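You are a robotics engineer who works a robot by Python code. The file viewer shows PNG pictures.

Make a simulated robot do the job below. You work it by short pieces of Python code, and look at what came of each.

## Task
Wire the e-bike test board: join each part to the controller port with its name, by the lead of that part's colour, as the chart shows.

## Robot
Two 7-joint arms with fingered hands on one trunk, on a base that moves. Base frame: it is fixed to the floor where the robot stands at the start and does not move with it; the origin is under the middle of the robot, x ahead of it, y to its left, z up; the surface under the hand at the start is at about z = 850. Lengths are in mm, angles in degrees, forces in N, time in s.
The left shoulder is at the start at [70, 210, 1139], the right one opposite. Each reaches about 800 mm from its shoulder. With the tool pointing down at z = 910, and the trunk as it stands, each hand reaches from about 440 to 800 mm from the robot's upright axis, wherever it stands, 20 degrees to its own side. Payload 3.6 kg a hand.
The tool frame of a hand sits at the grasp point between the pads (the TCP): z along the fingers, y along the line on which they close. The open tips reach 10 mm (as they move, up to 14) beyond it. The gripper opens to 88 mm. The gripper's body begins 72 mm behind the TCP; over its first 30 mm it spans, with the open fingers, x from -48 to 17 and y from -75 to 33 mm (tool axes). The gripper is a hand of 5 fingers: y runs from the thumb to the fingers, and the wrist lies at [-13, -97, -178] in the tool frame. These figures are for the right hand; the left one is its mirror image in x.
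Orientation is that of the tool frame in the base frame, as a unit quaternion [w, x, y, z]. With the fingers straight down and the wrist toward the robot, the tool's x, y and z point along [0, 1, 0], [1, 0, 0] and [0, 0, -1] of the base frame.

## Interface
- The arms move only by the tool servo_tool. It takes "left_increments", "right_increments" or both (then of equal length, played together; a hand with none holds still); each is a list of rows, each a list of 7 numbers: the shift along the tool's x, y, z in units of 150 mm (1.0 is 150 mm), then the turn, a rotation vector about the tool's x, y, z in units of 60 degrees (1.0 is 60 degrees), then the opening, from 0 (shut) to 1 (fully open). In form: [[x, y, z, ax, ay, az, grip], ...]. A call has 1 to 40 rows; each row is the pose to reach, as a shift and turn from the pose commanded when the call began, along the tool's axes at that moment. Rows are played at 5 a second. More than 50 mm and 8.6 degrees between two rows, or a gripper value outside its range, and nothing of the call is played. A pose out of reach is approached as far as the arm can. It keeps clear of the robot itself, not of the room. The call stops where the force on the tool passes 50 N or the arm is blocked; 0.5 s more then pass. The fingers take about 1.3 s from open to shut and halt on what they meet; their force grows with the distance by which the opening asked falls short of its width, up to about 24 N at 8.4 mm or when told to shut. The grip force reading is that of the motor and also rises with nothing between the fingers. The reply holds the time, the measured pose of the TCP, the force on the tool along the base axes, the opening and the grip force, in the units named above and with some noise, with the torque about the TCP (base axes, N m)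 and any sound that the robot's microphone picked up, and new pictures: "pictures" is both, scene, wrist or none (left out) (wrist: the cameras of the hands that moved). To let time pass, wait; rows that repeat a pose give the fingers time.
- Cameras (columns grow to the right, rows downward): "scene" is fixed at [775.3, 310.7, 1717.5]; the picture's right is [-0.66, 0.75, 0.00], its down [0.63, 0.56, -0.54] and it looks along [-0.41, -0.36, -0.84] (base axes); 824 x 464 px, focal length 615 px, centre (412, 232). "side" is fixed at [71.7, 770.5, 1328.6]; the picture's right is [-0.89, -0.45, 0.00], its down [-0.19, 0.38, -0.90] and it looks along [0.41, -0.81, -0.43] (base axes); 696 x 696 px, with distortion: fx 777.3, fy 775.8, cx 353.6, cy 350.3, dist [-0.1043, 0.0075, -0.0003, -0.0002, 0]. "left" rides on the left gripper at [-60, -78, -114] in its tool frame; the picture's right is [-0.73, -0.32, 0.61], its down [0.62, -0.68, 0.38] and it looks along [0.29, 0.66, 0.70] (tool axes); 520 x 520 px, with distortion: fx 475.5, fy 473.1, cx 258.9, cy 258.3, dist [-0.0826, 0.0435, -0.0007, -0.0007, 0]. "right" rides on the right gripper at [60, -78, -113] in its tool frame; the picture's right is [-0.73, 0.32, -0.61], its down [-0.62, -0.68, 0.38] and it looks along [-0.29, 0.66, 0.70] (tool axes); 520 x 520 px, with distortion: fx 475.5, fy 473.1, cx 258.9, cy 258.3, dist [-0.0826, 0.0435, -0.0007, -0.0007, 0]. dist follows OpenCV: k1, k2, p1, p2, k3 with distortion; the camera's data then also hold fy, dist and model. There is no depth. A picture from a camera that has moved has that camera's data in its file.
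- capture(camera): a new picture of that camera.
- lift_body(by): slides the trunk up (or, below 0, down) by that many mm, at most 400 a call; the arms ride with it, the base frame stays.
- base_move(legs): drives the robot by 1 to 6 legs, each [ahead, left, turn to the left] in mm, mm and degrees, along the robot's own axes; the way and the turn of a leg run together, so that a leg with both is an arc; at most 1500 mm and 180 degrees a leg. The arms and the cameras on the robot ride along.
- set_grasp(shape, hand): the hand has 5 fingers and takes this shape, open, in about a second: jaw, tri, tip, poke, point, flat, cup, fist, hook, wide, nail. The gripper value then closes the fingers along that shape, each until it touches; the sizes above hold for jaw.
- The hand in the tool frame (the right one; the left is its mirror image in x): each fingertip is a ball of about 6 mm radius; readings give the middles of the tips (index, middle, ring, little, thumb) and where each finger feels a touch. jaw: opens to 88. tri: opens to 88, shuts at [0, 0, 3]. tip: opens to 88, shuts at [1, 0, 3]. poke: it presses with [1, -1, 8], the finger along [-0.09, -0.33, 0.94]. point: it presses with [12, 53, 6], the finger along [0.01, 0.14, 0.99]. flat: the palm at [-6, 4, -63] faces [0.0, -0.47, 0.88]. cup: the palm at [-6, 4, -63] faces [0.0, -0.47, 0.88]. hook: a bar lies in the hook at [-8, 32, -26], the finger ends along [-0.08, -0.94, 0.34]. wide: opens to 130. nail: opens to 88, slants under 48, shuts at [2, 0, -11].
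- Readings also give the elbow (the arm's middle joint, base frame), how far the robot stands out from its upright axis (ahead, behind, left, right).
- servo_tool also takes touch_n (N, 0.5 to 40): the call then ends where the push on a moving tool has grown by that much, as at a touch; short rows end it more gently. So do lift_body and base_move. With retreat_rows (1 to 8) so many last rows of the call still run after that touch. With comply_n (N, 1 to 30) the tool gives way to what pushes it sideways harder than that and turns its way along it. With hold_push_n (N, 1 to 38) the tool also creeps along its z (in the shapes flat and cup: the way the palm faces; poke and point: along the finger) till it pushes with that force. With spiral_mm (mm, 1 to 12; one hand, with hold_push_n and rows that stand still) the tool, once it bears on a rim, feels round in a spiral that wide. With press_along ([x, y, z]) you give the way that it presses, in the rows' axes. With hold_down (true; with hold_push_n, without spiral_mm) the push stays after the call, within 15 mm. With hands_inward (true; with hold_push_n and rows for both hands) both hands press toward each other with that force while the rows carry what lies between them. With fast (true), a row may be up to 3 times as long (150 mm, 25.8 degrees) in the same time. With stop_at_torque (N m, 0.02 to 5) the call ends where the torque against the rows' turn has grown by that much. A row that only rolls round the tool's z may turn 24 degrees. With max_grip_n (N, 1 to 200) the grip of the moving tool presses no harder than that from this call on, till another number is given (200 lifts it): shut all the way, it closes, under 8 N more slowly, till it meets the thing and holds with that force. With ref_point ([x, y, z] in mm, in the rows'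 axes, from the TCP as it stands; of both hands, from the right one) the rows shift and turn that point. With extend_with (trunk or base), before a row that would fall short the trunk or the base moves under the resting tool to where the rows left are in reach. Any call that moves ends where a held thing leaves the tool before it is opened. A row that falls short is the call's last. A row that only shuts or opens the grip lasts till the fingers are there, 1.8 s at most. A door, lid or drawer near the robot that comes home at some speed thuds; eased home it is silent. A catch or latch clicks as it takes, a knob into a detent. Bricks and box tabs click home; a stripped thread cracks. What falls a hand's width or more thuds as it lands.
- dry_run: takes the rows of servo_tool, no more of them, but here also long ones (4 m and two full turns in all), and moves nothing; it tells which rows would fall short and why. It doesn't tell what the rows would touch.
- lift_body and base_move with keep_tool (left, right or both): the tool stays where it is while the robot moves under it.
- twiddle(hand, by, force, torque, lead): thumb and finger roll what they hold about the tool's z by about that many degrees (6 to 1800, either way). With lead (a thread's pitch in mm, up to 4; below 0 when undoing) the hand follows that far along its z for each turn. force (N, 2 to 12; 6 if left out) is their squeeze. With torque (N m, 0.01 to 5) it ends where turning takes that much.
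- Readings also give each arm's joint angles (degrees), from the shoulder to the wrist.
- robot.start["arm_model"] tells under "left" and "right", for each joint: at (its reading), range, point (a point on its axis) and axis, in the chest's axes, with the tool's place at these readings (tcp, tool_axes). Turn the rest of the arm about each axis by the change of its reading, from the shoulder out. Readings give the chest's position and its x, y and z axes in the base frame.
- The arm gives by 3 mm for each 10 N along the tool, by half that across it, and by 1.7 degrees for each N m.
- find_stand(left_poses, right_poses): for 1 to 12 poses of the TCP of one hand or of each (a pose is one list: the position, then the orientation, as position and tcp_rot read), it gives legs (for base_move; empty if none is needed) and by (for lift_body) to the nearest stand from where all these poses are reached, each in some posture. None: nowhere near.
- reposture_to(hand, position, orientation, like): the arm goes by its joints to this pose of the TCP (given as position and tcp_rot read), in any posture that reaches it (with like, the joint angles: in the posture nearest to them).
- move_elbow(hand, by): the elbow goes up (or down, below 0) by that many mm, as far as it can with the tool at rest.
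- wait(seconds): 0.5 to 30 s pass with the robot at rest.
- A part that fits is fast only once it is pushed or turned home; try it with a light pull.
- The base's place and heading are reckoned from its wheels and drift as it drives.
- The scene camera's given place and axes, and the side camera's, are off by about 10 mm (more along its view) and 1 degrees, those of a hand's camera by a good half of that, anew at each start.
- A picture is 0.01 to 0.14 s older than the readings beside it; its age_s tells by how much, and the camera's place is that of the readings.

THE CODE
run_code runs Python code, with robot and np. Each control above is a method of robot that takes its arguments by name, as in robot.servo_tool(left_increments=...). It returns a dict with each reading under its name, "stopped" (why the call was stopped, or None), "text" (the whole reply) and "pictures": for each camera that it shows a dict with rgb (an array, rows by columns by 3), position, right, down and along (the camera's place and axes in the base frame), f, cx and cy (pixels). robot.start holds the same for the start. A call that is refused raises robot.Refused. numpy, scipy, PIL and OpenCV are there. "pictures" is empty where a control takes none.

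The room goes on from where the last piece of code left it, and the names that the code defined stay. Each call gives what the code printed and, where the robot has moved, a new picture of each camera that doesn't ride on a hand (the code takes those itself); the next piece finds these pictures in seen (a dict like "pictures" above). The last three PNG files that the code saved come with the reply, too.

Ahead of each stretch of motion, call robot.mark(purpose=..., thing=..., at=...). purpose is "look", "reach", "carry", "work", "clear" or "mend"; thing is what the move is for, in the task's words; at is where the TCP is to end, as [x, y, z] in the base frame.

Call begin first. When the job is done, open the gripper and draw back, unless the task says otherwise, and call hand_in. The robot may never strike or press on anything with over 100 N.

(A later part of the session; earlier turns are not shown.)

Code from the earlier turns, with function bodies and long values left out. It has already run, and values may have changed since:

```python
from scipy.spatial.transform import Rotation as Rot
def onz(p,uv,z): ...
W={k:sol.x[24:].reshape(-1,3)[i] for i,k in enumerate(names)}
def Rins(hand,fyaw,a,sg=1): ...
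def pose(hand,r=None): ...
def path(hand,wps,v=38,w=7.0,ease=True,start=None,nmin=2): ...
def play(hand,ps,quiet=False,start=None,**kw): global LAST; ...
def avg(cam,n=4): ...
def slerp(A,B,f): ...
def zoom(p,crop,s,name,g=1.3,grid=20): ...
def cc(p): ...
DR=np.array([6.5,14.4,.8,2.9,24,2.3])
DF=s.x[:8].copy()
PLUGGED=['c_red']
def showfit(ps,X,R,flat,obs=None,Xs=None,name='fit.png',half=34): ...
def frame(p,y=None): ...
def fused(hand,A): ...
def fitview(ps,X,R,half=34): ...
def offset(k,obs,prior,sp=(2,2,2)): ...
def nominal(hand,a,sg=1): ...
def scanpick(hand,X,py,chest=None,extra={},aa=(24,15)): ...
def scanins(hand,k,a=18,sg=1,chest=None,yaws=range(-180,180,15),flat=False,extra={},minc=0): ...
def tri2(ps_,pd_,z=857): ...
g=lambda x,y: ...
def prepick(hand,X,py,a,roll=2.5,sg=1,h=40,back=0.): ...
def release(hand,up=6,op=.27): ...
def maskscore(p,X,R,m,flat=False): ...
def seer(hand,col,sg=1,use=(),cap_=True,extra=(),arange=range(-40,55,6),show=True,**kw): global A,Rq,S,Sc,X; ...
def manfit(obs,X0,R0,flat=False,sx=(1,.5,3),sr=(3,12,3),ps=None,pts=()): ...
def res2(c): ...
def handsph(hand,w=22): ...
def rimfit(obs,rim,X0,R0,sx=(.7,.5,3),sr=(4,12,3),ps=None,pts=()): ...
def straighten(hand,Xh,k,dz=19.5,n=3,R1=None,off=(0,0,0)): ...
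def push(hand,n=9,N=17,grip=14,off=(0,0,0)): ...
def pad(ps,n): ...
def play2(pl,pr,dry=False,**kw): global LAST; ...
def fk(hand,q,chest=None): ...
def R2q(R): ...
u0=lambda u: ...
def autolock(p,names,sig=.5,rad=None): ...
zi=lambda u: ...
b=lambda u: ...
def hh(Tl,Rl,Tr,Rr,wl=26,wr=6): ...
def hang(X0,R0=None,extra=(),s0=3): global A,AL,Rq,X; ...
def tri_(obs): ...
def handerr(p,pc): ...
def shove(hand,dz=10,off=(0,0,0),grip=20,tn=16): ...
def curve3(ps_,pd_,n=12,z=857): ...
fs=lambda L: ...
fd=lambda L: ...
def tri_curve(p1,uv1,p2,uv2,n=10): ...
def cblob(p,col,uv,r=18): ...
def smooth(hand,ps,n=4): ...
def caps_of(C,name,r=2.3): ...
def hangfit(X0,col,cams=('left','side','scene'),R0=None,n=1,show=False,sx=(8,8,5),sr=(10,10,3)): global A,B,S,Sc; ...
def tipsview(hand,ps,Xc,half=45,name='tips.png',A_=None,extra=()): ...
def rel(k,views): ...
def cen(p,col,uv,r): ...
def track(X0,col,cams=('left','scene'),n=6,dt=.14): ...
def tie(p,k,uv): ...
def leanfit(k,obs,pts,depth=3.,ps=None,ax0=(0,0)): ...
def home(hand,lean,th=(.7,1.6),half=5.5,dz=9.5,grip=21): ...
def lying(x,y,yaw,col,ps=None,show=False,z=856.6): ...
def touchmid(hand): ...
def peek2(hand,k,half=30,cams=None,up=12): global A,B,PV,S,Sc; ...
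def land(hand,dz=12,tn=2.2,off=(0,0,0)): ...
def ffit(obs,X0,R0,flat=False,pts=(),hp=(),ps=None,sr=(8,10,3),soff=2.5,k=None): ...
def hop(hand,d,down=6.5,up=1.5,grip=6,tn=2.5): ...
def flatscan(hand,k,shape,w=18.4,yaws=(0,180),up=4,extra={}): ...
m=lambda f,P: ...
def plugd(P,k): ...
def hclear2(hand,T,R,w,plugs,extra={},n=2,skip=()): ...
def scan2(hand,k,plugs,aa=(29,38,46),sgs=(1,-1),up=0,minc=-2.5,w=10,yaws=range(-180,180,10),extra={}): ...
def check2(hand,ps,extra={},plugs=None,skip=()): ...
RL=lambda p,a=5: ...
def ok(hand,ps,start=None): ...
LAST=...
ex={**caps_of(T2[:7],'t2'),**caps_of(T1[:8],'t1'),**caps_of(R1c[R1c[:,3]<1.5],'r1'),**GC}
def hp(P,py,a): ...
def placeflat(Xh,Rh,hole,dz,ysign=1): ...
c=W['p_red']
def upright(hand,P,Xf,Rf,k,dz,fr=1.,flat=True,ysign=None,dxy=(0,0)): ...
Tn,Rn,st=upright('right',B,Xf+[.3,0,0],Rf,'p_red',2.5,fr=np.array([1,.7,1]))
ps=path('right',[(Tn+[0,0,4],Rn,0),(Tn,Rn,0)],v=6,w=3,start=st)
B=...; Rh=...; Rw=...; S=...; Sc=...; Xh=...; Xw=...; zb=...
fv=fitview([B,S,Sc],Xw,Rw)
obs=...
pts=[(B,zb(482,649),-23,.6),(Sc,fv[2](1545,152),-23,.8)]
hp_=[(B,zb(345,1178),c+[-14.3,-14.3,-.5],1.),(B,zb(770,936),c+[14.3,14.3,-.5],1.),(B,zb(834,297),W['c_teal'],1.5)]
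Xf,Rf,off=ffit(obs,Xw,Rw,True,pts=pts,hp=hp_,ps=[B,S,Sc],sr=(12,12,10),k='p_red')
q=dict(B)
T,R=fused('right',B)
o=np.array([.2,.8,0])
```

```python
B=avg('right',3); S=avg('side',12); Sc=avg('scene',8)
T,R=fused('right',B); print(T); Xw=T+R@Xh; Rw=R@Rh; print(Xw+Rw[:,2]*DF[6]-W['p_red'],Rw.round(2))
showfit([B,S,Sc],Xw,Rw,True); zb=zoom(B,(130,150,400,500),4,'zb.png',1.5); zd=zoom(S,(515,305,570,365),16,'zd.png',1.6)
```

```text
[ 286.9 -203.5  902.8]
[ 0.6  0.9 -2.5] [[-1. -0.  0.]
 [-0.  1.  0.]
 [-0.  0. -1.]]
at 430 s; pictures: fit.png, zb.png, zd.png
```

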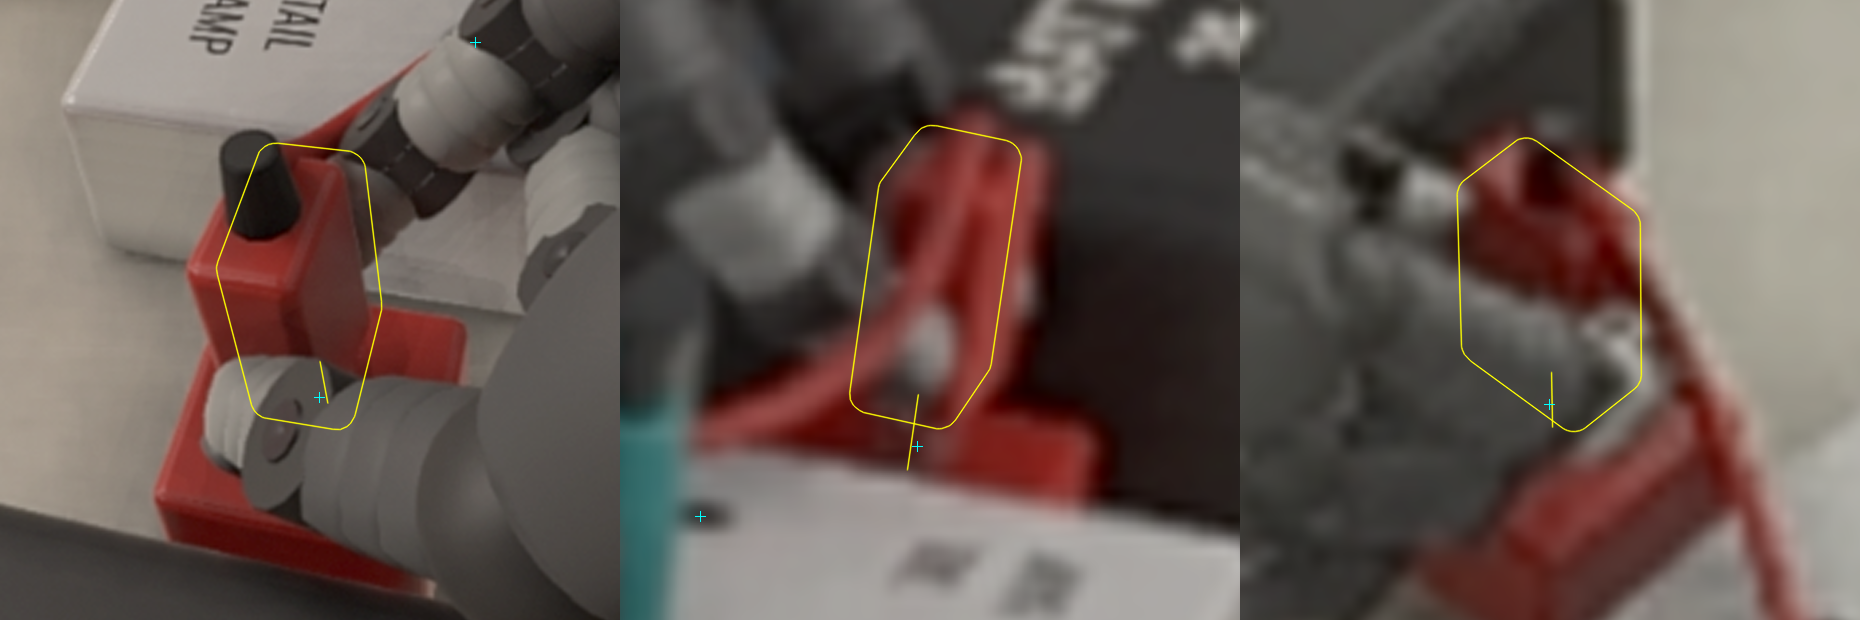

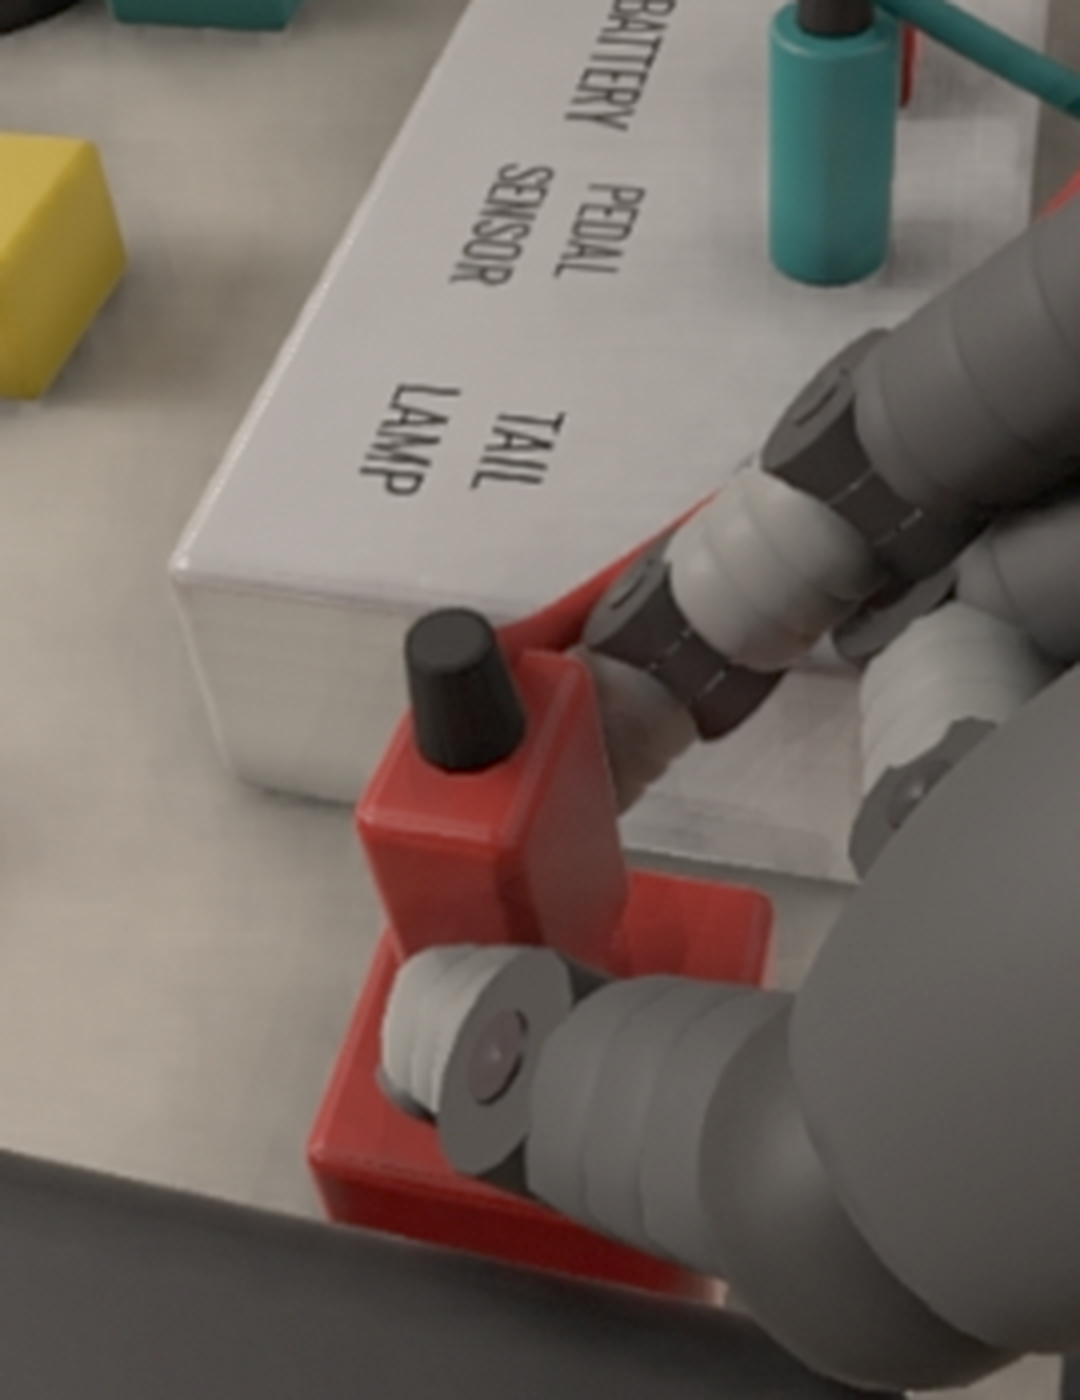

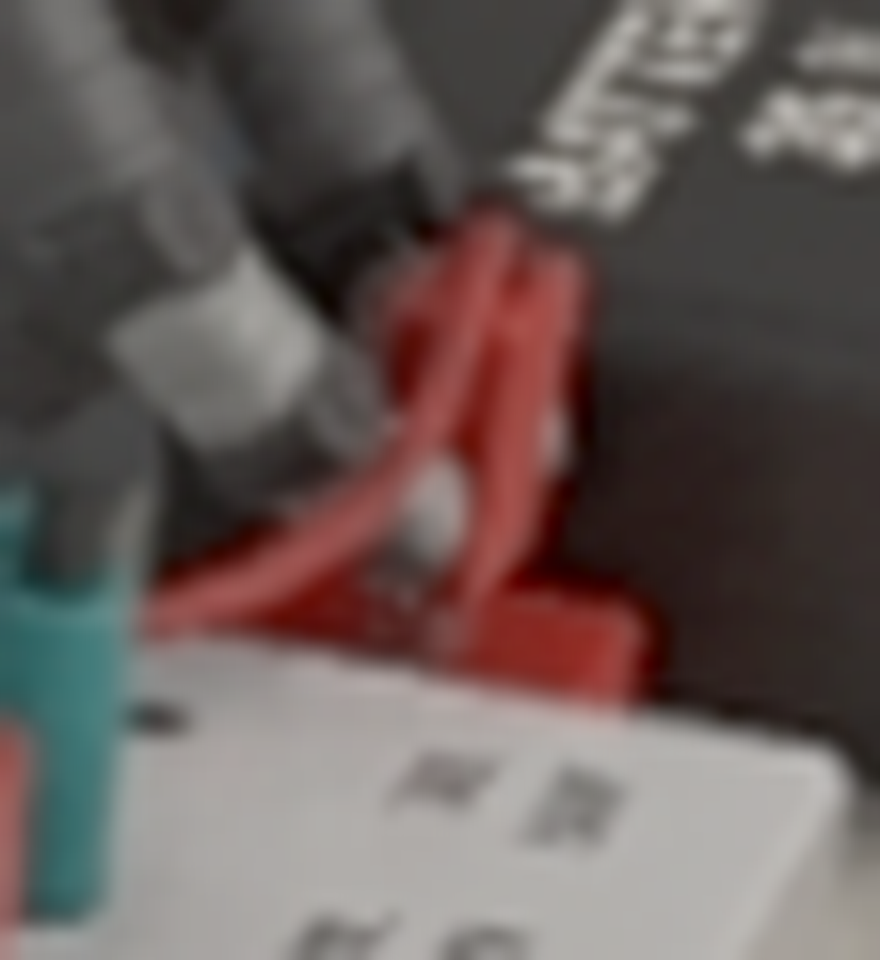

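```python
fv=fitview([B,S,Sc],Xw,Rw)
obs=[(B,'b',m(zb,[(405,722),(385,760),(368,790),(357,820),(366,860),(382,910),(398,955),(565,655),(587,675),(598,735),(613,810),(627,880),(617,930),(603,972),(530,650)])),
     (S,'b',m(zd,[(588,280),(565,380),(520,560),(385,320)])),(S,'p',m(zd,[(385,625),(450,640)])),(Sc,'b',[fv[2](*p) for p in[(1462,170),(1500,132)]])]
pts=[(B,zb(449,641),-23,.6),(Sc,fv[2](1550,135),-23,.8)]
hp_=[(B,zb(320,1150),c+[-14.3,-14.3,-.5],1.),(B,zb(763,902),c+[14.3,14.3,-.5],1.),(B,zb(828,255),W['c_teal'],1.5)]
Xf,Rf,off=ffit(obs,Xw,Rw,True,pts=pts,hp=hp_,ps=[B,S,Sc],sr=(12,12,10),k='p_red'); print((Rf*57.3).round(1))
```

```text
ffit [-1.6 -1.1  0.3  1.1 -2.2  3.   0.2  0.7  0.5] res [-1.  -0.3  0.7  0.1 -0.2 -0.1 -0.5  0.1 -0.5 -0.7 -0.3  0.2  0.1 -0.   0.2  1.3  0.6  1.3  1.   0.4 -0.2  0.6  1.1 -0.1  0.2  0.7 -1.1  0.8 -0.3 -1.1 -0.1  1.   0.1] axis [ 0.1 -0.  -1. ]
   ball-hole [-0.2 -0.6 -2.2] centre [-1.7 -0.2 20.9]
[[-57.1   2.9   3.9]
 [  2.8  57.2  -1.1]
 [ -4.   -0.9 -57.2]]
at 430 s; pictures: fit.png
```

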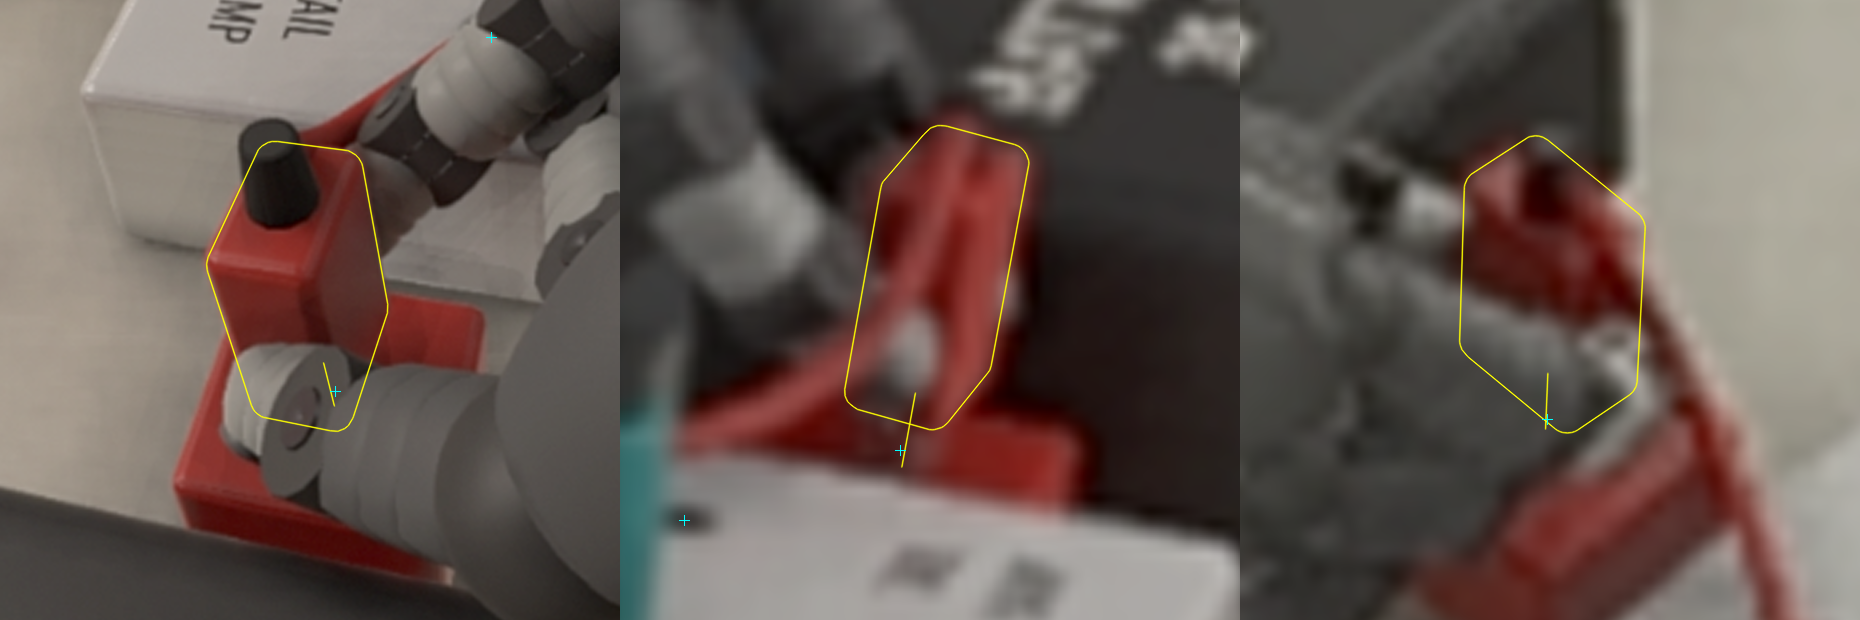

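```python
T,R=fused('right',B); Rn=Rot.from_rotvec([0,np.radians(1.5),np.radians(2.5)]).as_matrix()@R
pv=T+R@np.array([0,0,2.5]); mk=lambda d:(pv+np.array(d)-Rn@np.array([0,0,2.5]),Rn,0)
play('right',[mk([1.2,0,-.3]),mk([1.6,0,-2.5]),mk([2.2,0,-6]),mk([2.8,0,-9.5])],start=(T,R),max_grip_n=20,touch_n=14); print('moved',(pose('right')[0]-T).round(1),LAST['right_fingertips'])
```

```text
t 431.2 right pos [289.9, -202.0, 896.9] F [-1.9, 0.3, 11.7] M [0.0, 0.02, 0.07] w 12.6 gf 19.6 q [42.1, 43.0, -89.0, 66.1, 127.8, -76.3, -72.4] chest 1387.1 stopped None
   > right_touch: [[1.2, 9.3, 3.1], -, -, -, [4.4, -8.3, 2.0]]
   > right joints allow a turn about the tool's z of: [180.0, -10.0]
moved [ 3.   1.5 -5.9] [[-0.1, 10.5, 2.8], [-7.1, -1.8, -50.9], [-20.4, -2.4, -54.9], [-31.2, -4.5, -59.7], [4.0, -10.2, 1.3]]
at 431 s; pictures: scene, side
```

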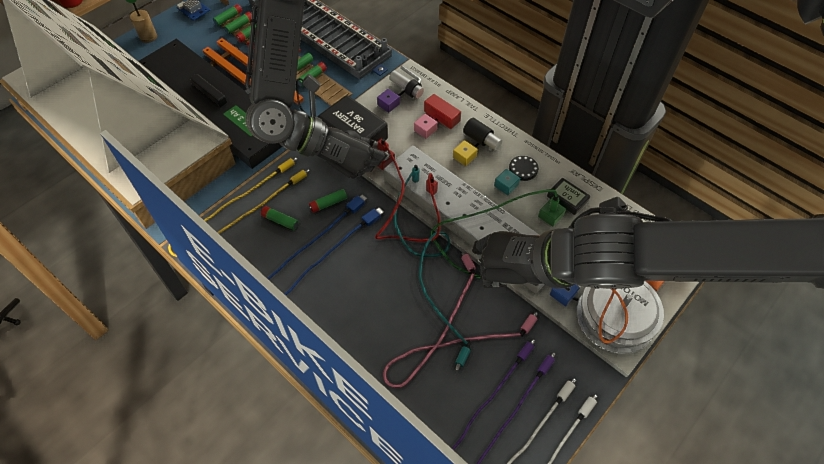

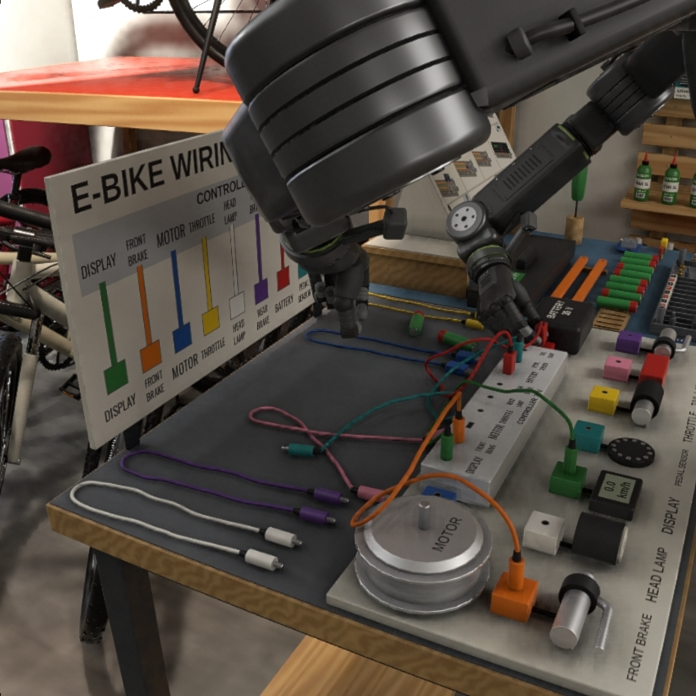

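```python
B=avg('right',3); S=avg('side',8); Sc=avg('scene',6)
Xw=W['p_red']+[0,0,17.]; Rw=frame(np.array([0,0,-1.]),np.array([0,1.,0]))
showfit([B,S,Sc],Xw,Rw,True); zb=zoom(B,(130,150,400,500),4,'zb.png',1.5); zd=zoom(S,(515,305,570,365),16,'zd.png',1.6)
```

```text
at 431 s; pictures: fit.png, zb.png, zd.png
```

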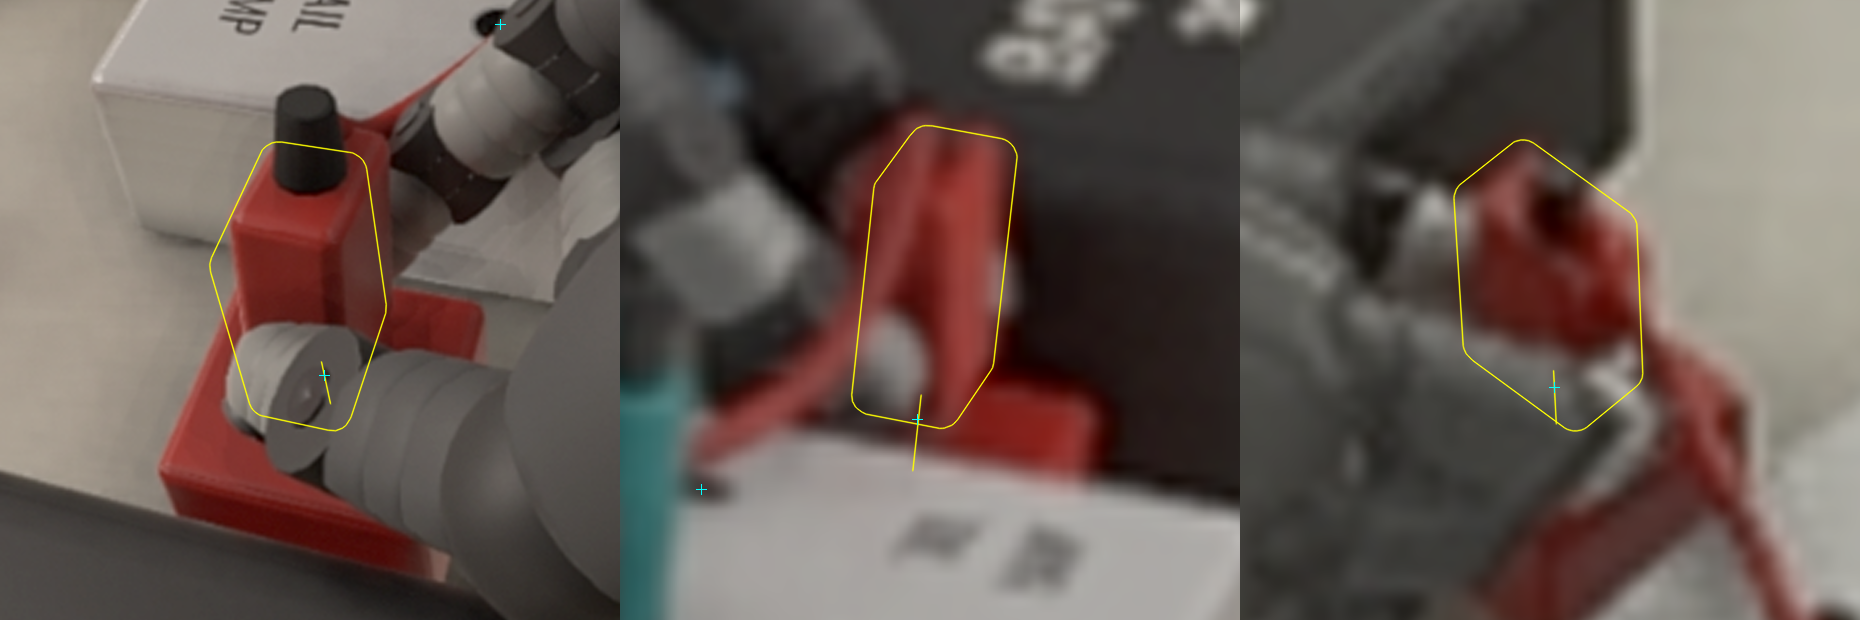

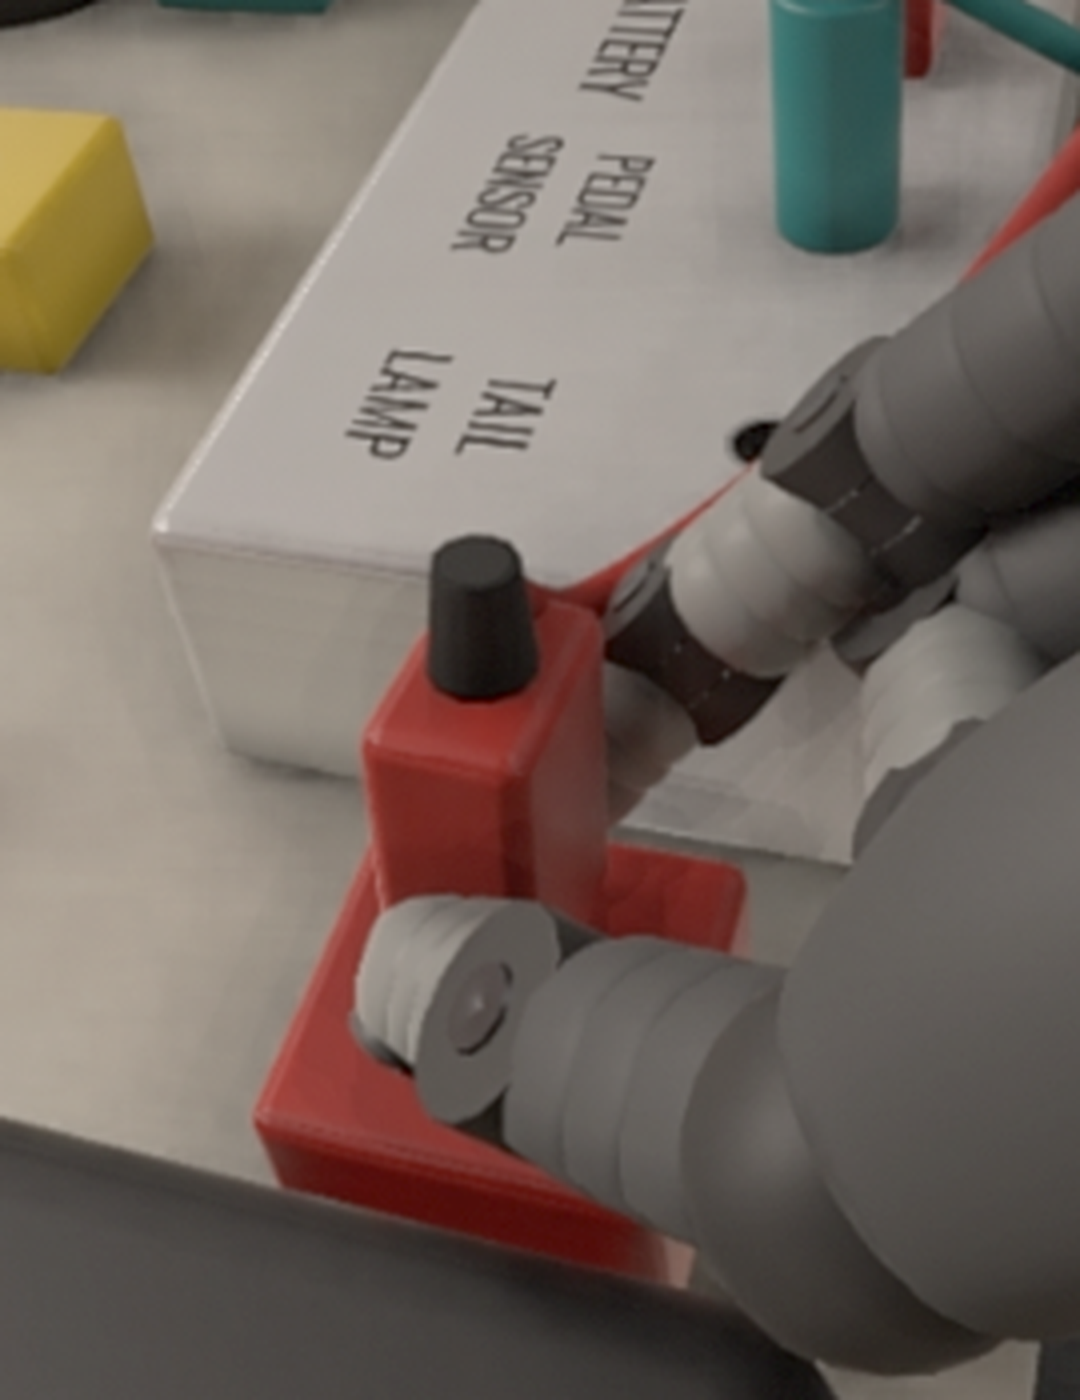

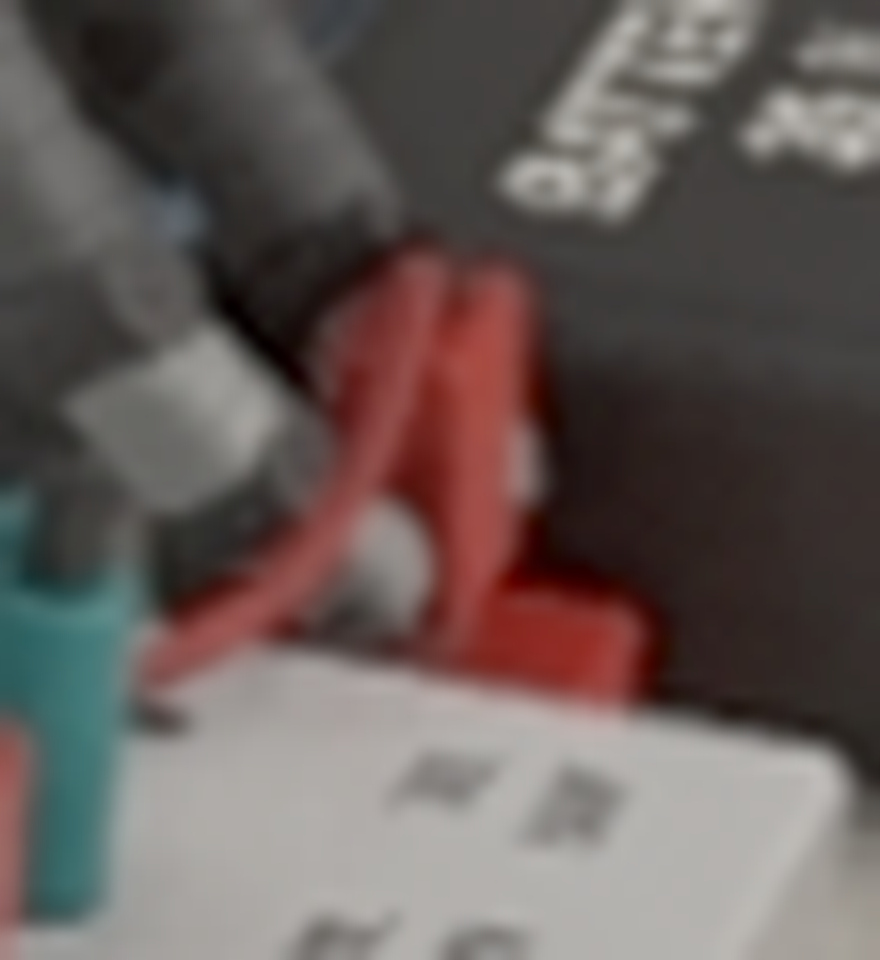

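```python
fv=fitview([B,S,Sc],Xw,Rw)
obs=[(B,'b',m(zb,[(420,645),(395,685),(375,720),(364,745),(370,800),(377,860),(384,905),(575,604),(601,628),(603,700),(605,780),(606,850),(598,900),(587,925),(545,600)])),
     (S,'b',m(zd,[(530,290),(518,400),(500,560),(335,350)])),(Sc,'b',[fv[2](*p) for p in[(1472,200),(1478,270),(1500,168),(1650,260)]])]
pts=[(B,zb(478,561),-23,.6),(Sc,fv[2](1562,182),-23,.8)]
hp_=[(B,zb(266,1113),c+[-14.3,-14.3,-.5],1.),(B,zb(735,877),c+[14.3,14.3,-.5],1.),(B,zb(838,226),W['c_teal'],1.5),(B,zb(757,441),W['c_pink'],1.)]
Xf,Rf,off=ffit(obs,Xw+[1,1,2],Rw,True,pts=pts,hp=hp_,ps=[B,S,Sc],sr=(12,12,10),k='p_red'); print((Rf*57.3).round(1))
```

```text
ffit [-0.1  1.4 -0.2  7.6  1.9  0.6 -0.2  0.5  0.6] res [-0.6  0.1  0.1 -0.  -0.2 -0.  -0.6  0.2 -0.1 -0.2 -0.1 -0.2  0.3 -0.1 -0.3  1.4  0.2  0.3  0.5  0.1 -1.6  0.8 -0.5  0.1  0.2  0.4 -1.1  0.2 -0.1 -1.7 -0.8  0.6 -0.5
  3.9  2.9] axis [-0.  -0.1 -1. ]
   ball-hole [ 0.1 -0.7 -4. ] centre [ 0.9  2.4 18.8]
[[-57.3   0.5  -1.9]
 [  0.7  56.8  -7.6]
 [  1.9  -7.6 -56.8]]
at 431 s; pictures: fit.png
```

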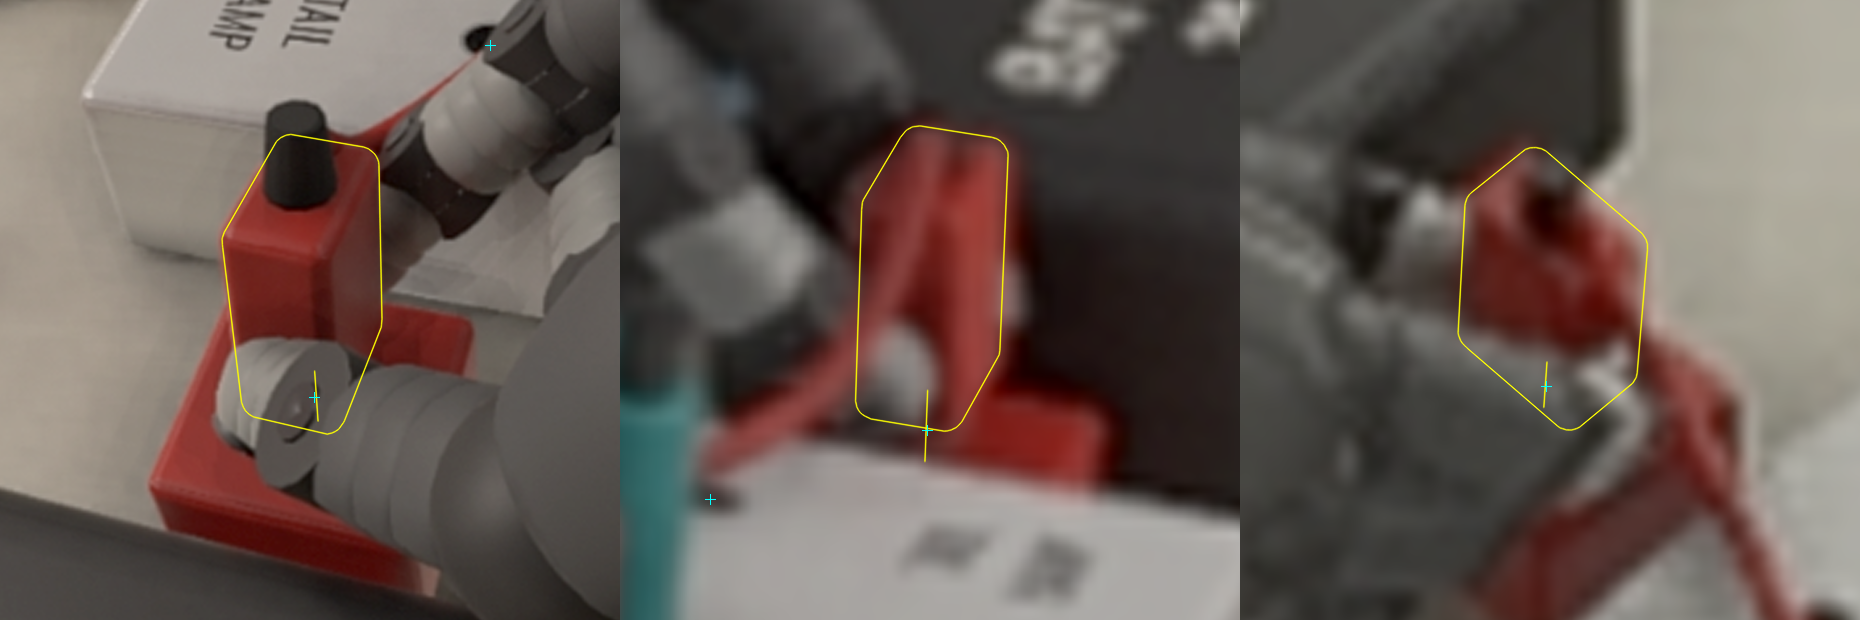

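```python
T,R=pose('right'); pv=W['p_red']+[0,0,-3]
def rk(th,d):
    dR=Rot.from_rotvec([np.radians(th),0,0]).as_matrix(); return (pv+dR@(T-pv)+np.array(d),dR@R,0)
ps=[rk(2,[-.2,-.5,.8]),rk(4.5,[-.4,-1,.8]),rk(6,[-.5,-1.2,-.5]),rk(6.5,[-.4,-1.3,-3])]
if ok('right',ps):
    play('right',ps,max_grip_n=20,touch_n=10); print('moved',(pose('right')[0]-T).round(1),LAST['right_fingertips'])
```

```text
every row is in reach
t 432.8 right pos [290.0, -203.9, 896.5] F [-1.8, 5.1, 3.8] M [-0.09, -0.06, 0.09] w 9.8 gf 20.1 q [42.3, 42.0, -90.3, 62.3, 132.8, -79.1, -79.7] chest 1387.0 stopped stopped in row 4 (right hand): the force on the tool changed by as much as was asked; the commanded pose now lies on the row's line, as far along as the tool got
   > right_touch: [[1.0, 11.7, 3.3], -, -, -, [5.7, -6.8, 2.4]]
   > right joints allow a turn about the tool's z of: [180.0, 0.0]
   > stopped in row 4 (right hand): the force on the tool changed by as much as was asked; the commanded pose now lies on the row's line, as far along as the tool got
moved [ 0.1 -1.9 -0.4] [[0.2, 13.3, 4.0], [-7.1, -1.8, -50.9], [-20.4, -2.4, -54.9], [-31.2, -4.5, -59.7], [5.1, -7.7, 1.3]]
at 433 s; pictures: scene, side
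```

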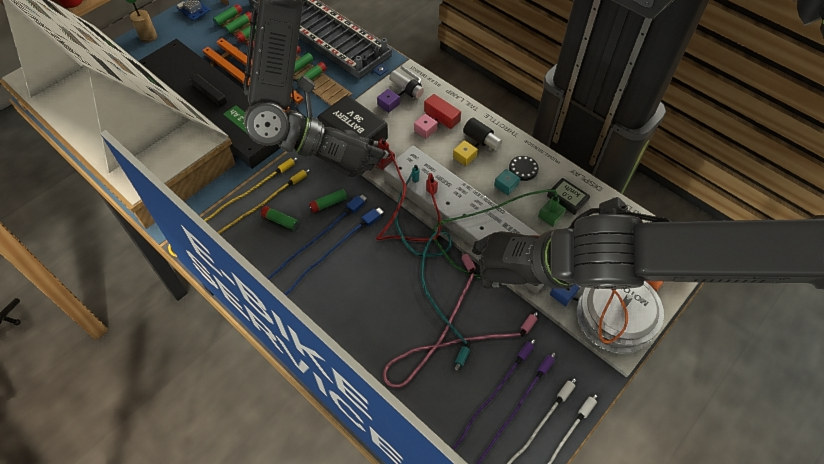

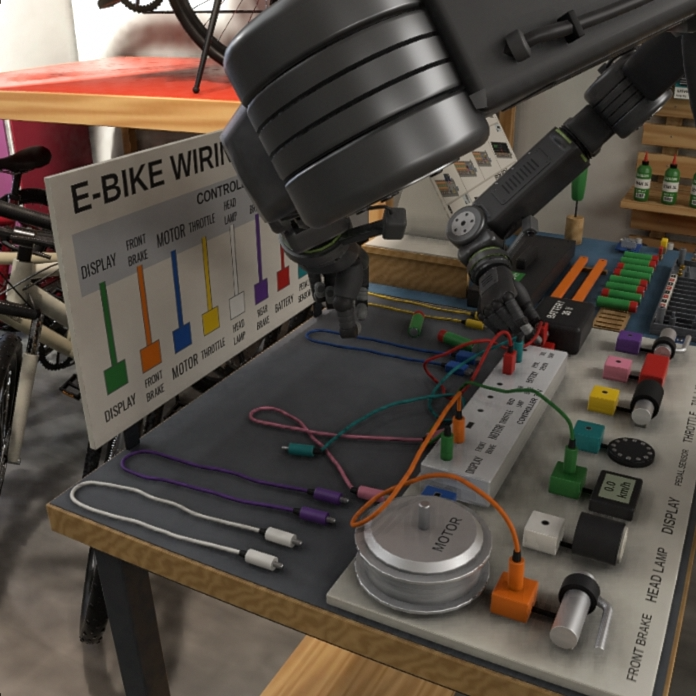

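```python
B=avg('right',3); S=avg('side',8); Sc=avg('scene',6)
showfit([B,S,Sc],Xw,Rw,True); zb=zoom(B,(130,150,400,500),4,'zb.png',1.5); zf=zoom(B,(0,0,520,520),2,'zf.png',1.8)
T,R=pose('right'); print(hclear2('right',T,R,12,PLUGGED,{},4,('p_red',)))
```

```text
[(-1.6, 'batt', 17), (7.1, 'ctl', 27), (24.7, 'board', 51), (33.3, 'mat', 51)]
at 433 s; pictures: fit.png, zb.png, zf.png
```

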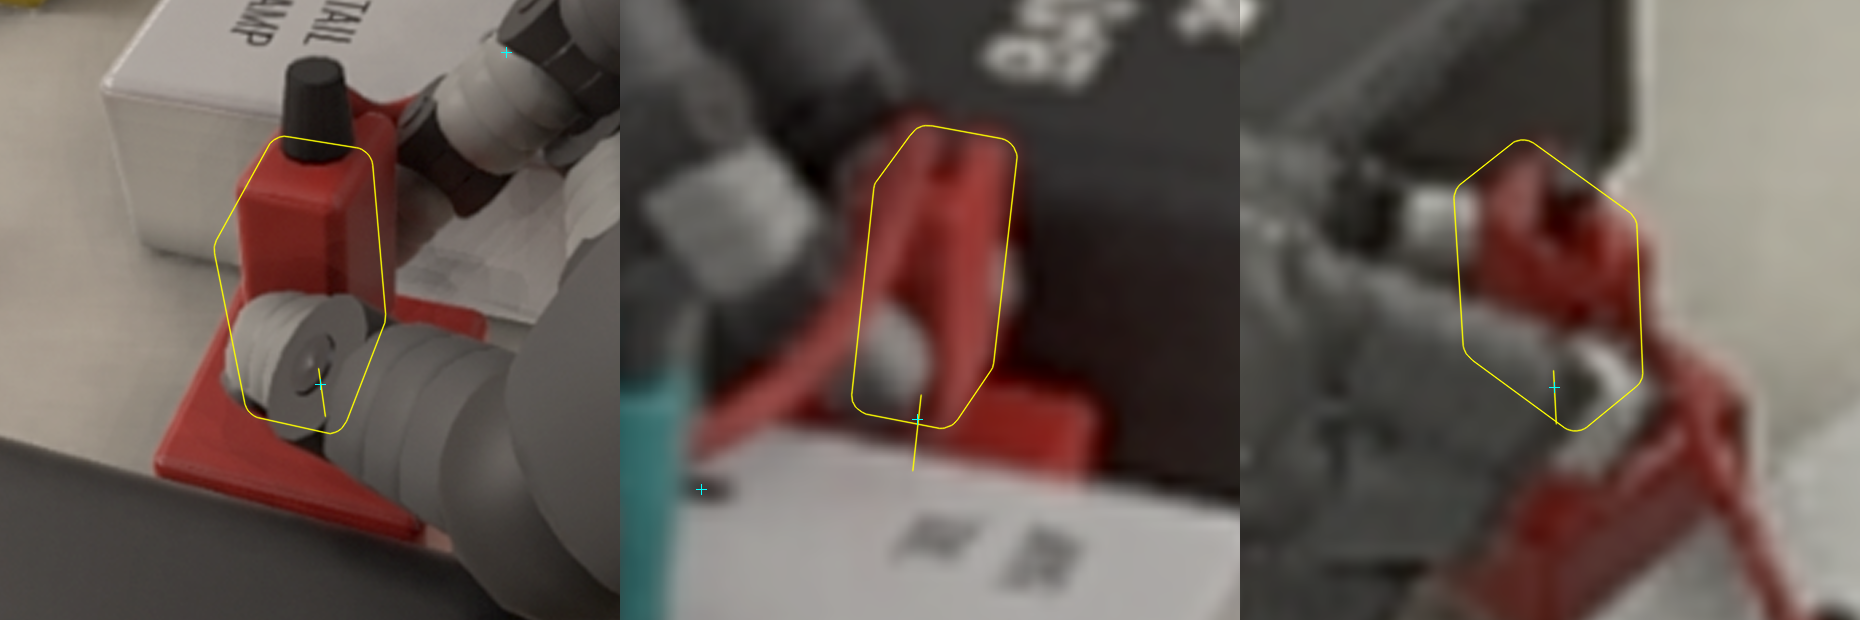

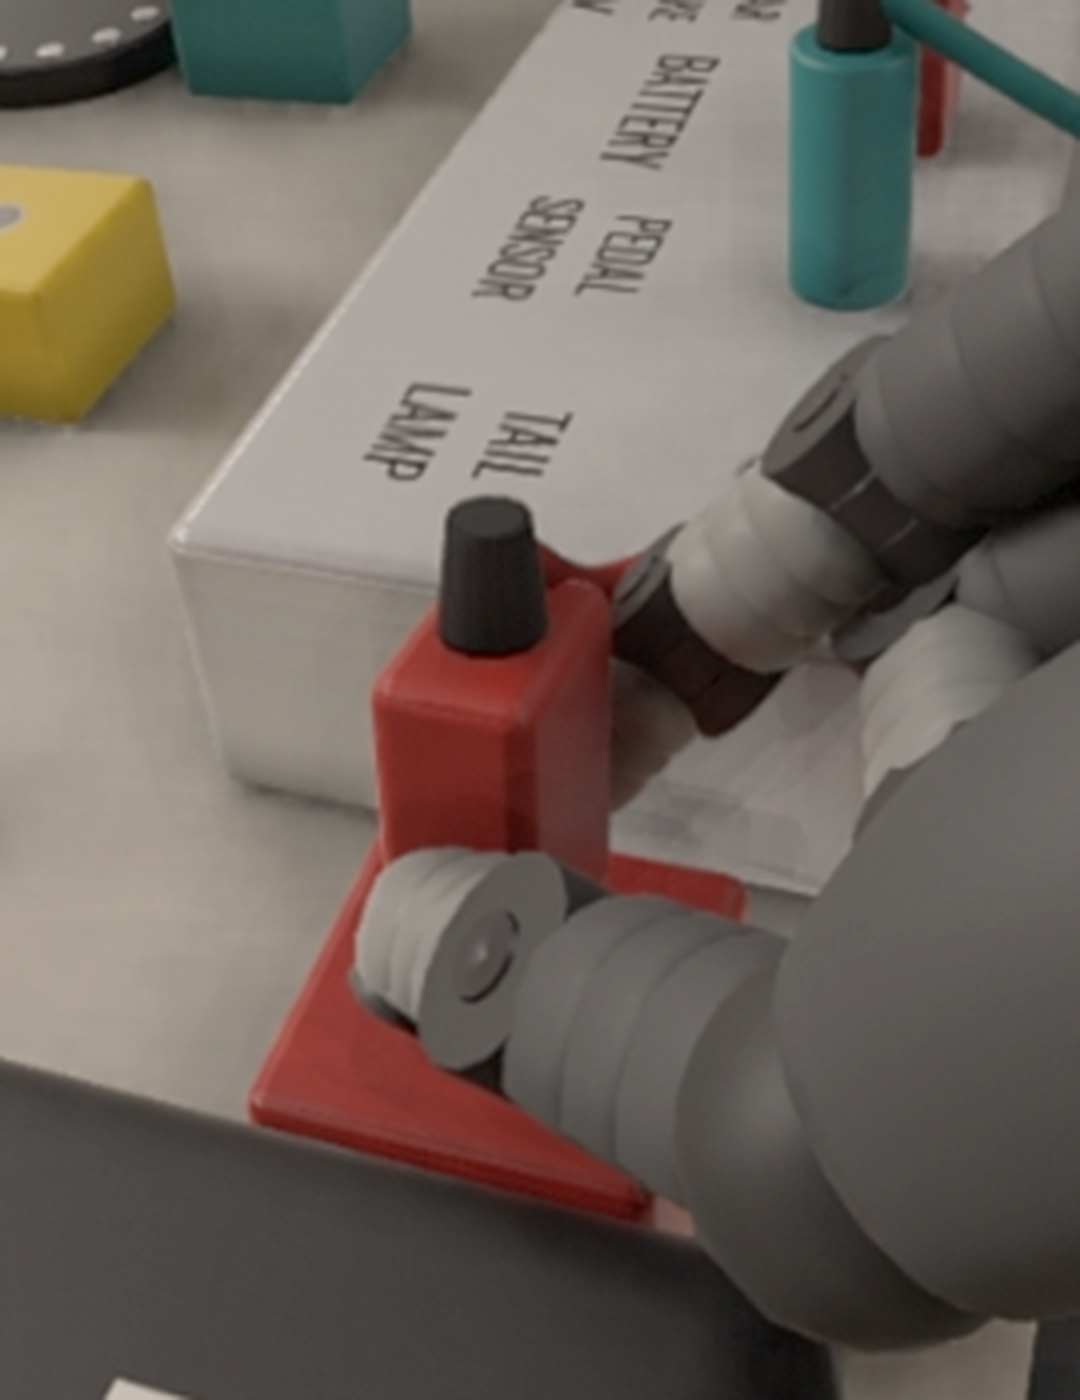

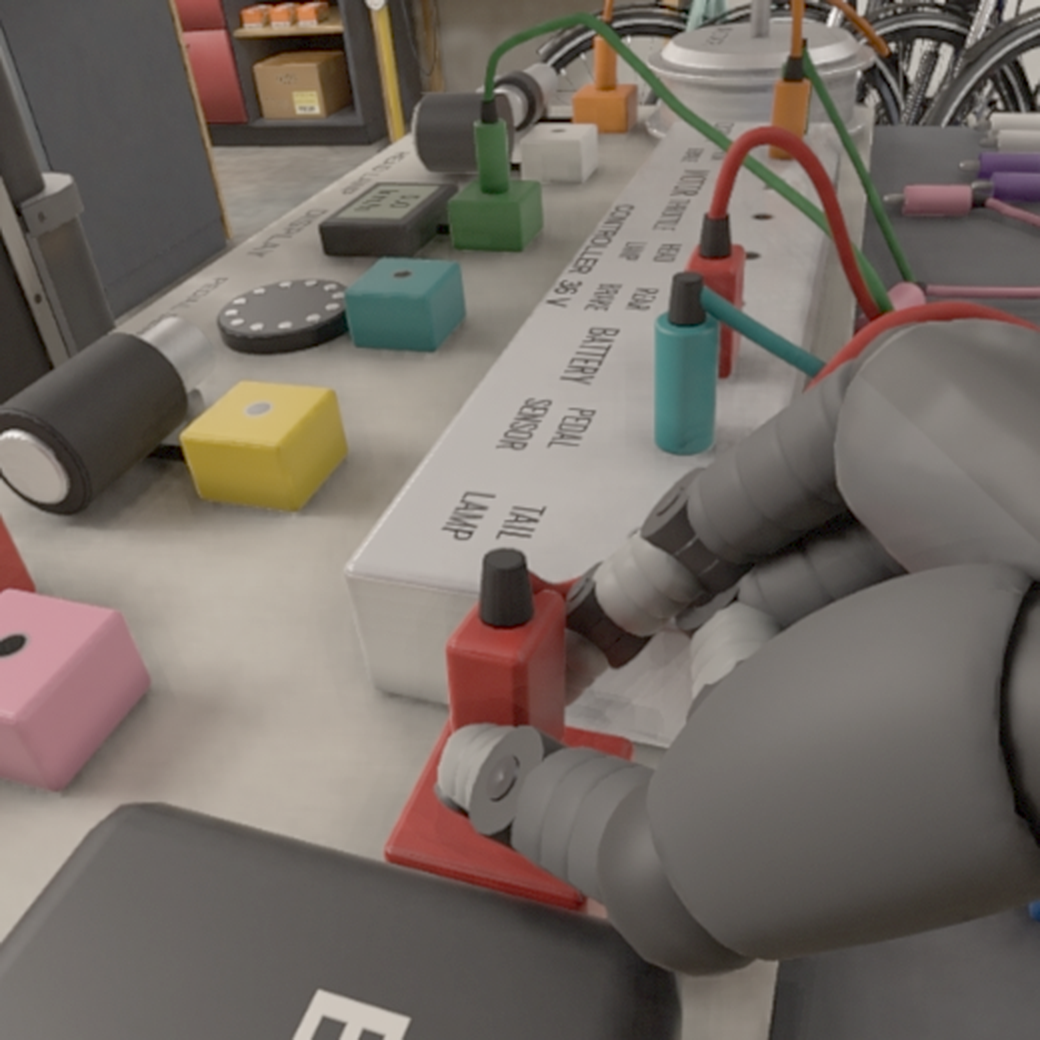

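```python
robot.mark(purpose='mend',thing='red lead (plug cocked in the BATTERY socket)',at=[286,-203,914])
T,R=fused('right',B); print(T,R.round(2))
Rn=Rins('right',180,44,-1); pc=np.array([0,-1,2.7])
Tn=W['p_red']+[.6,1.5,26]-Rn@pc-np.array([-.2,.5,.6])
ps=[(T+[0,1,.5],slerp(R,Rn,.4),.12),(T+[-.5,1.5,1.5],slerp(R,Rn,.8),.26),(T+[-1,1.5,2.5],Rn,.26),(T*.5+Tn*.5+[0,.5,0],Rn,.26),(Tn,Rn,.26),(Tn,Rn,.26)]
if ok('right',ps,(T,R)):
    play('right',ps,start=(T,R)); print(LAST['right_fingertips'],Tn)
    B=avg('right',3); S=avg('side',8); Sc=avg('scene',6)
    showfit([B,S,Sc],Xw,Rw,True); zb=zoom(B,(130,150,400,500),4,'zb.png',1.5)
```

```text
[ 289.7 -203.8  897.3] [[-0.7  0.  -0.7]
 [-0.1  1.   0.1]
 [ 0.7  0.1 -0.7]]
every row is in reach
t 434.7 right pos [285.0, -203.8, 912.1] F [-0.3, 2.6, 1.3] M [-0.01, -0.02, 0.0] w 27.9 gf 0.0 q [45.6, 47.0, -92.5, 74.9, 126.1, -72.2, -67.8] chest 1387.3 stopped None
   > right_touch: [-, -, -, -, [-2.5, -27.2, 2.8]]
   > right joints allow a turn about the tool's z of: [180.0, -20.0]
[[0.4, 18.3, 3.2], [-8.0, -2.5, -39.6], [-20.8, -5.8, -46.9], [-30.0, -7.7, -52.1], [-1.0, -21.0, 2.0]] [ 286.8 -202.4  912.4]
at 435 s; pictures: scene, side, fit.png, zb.png
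```

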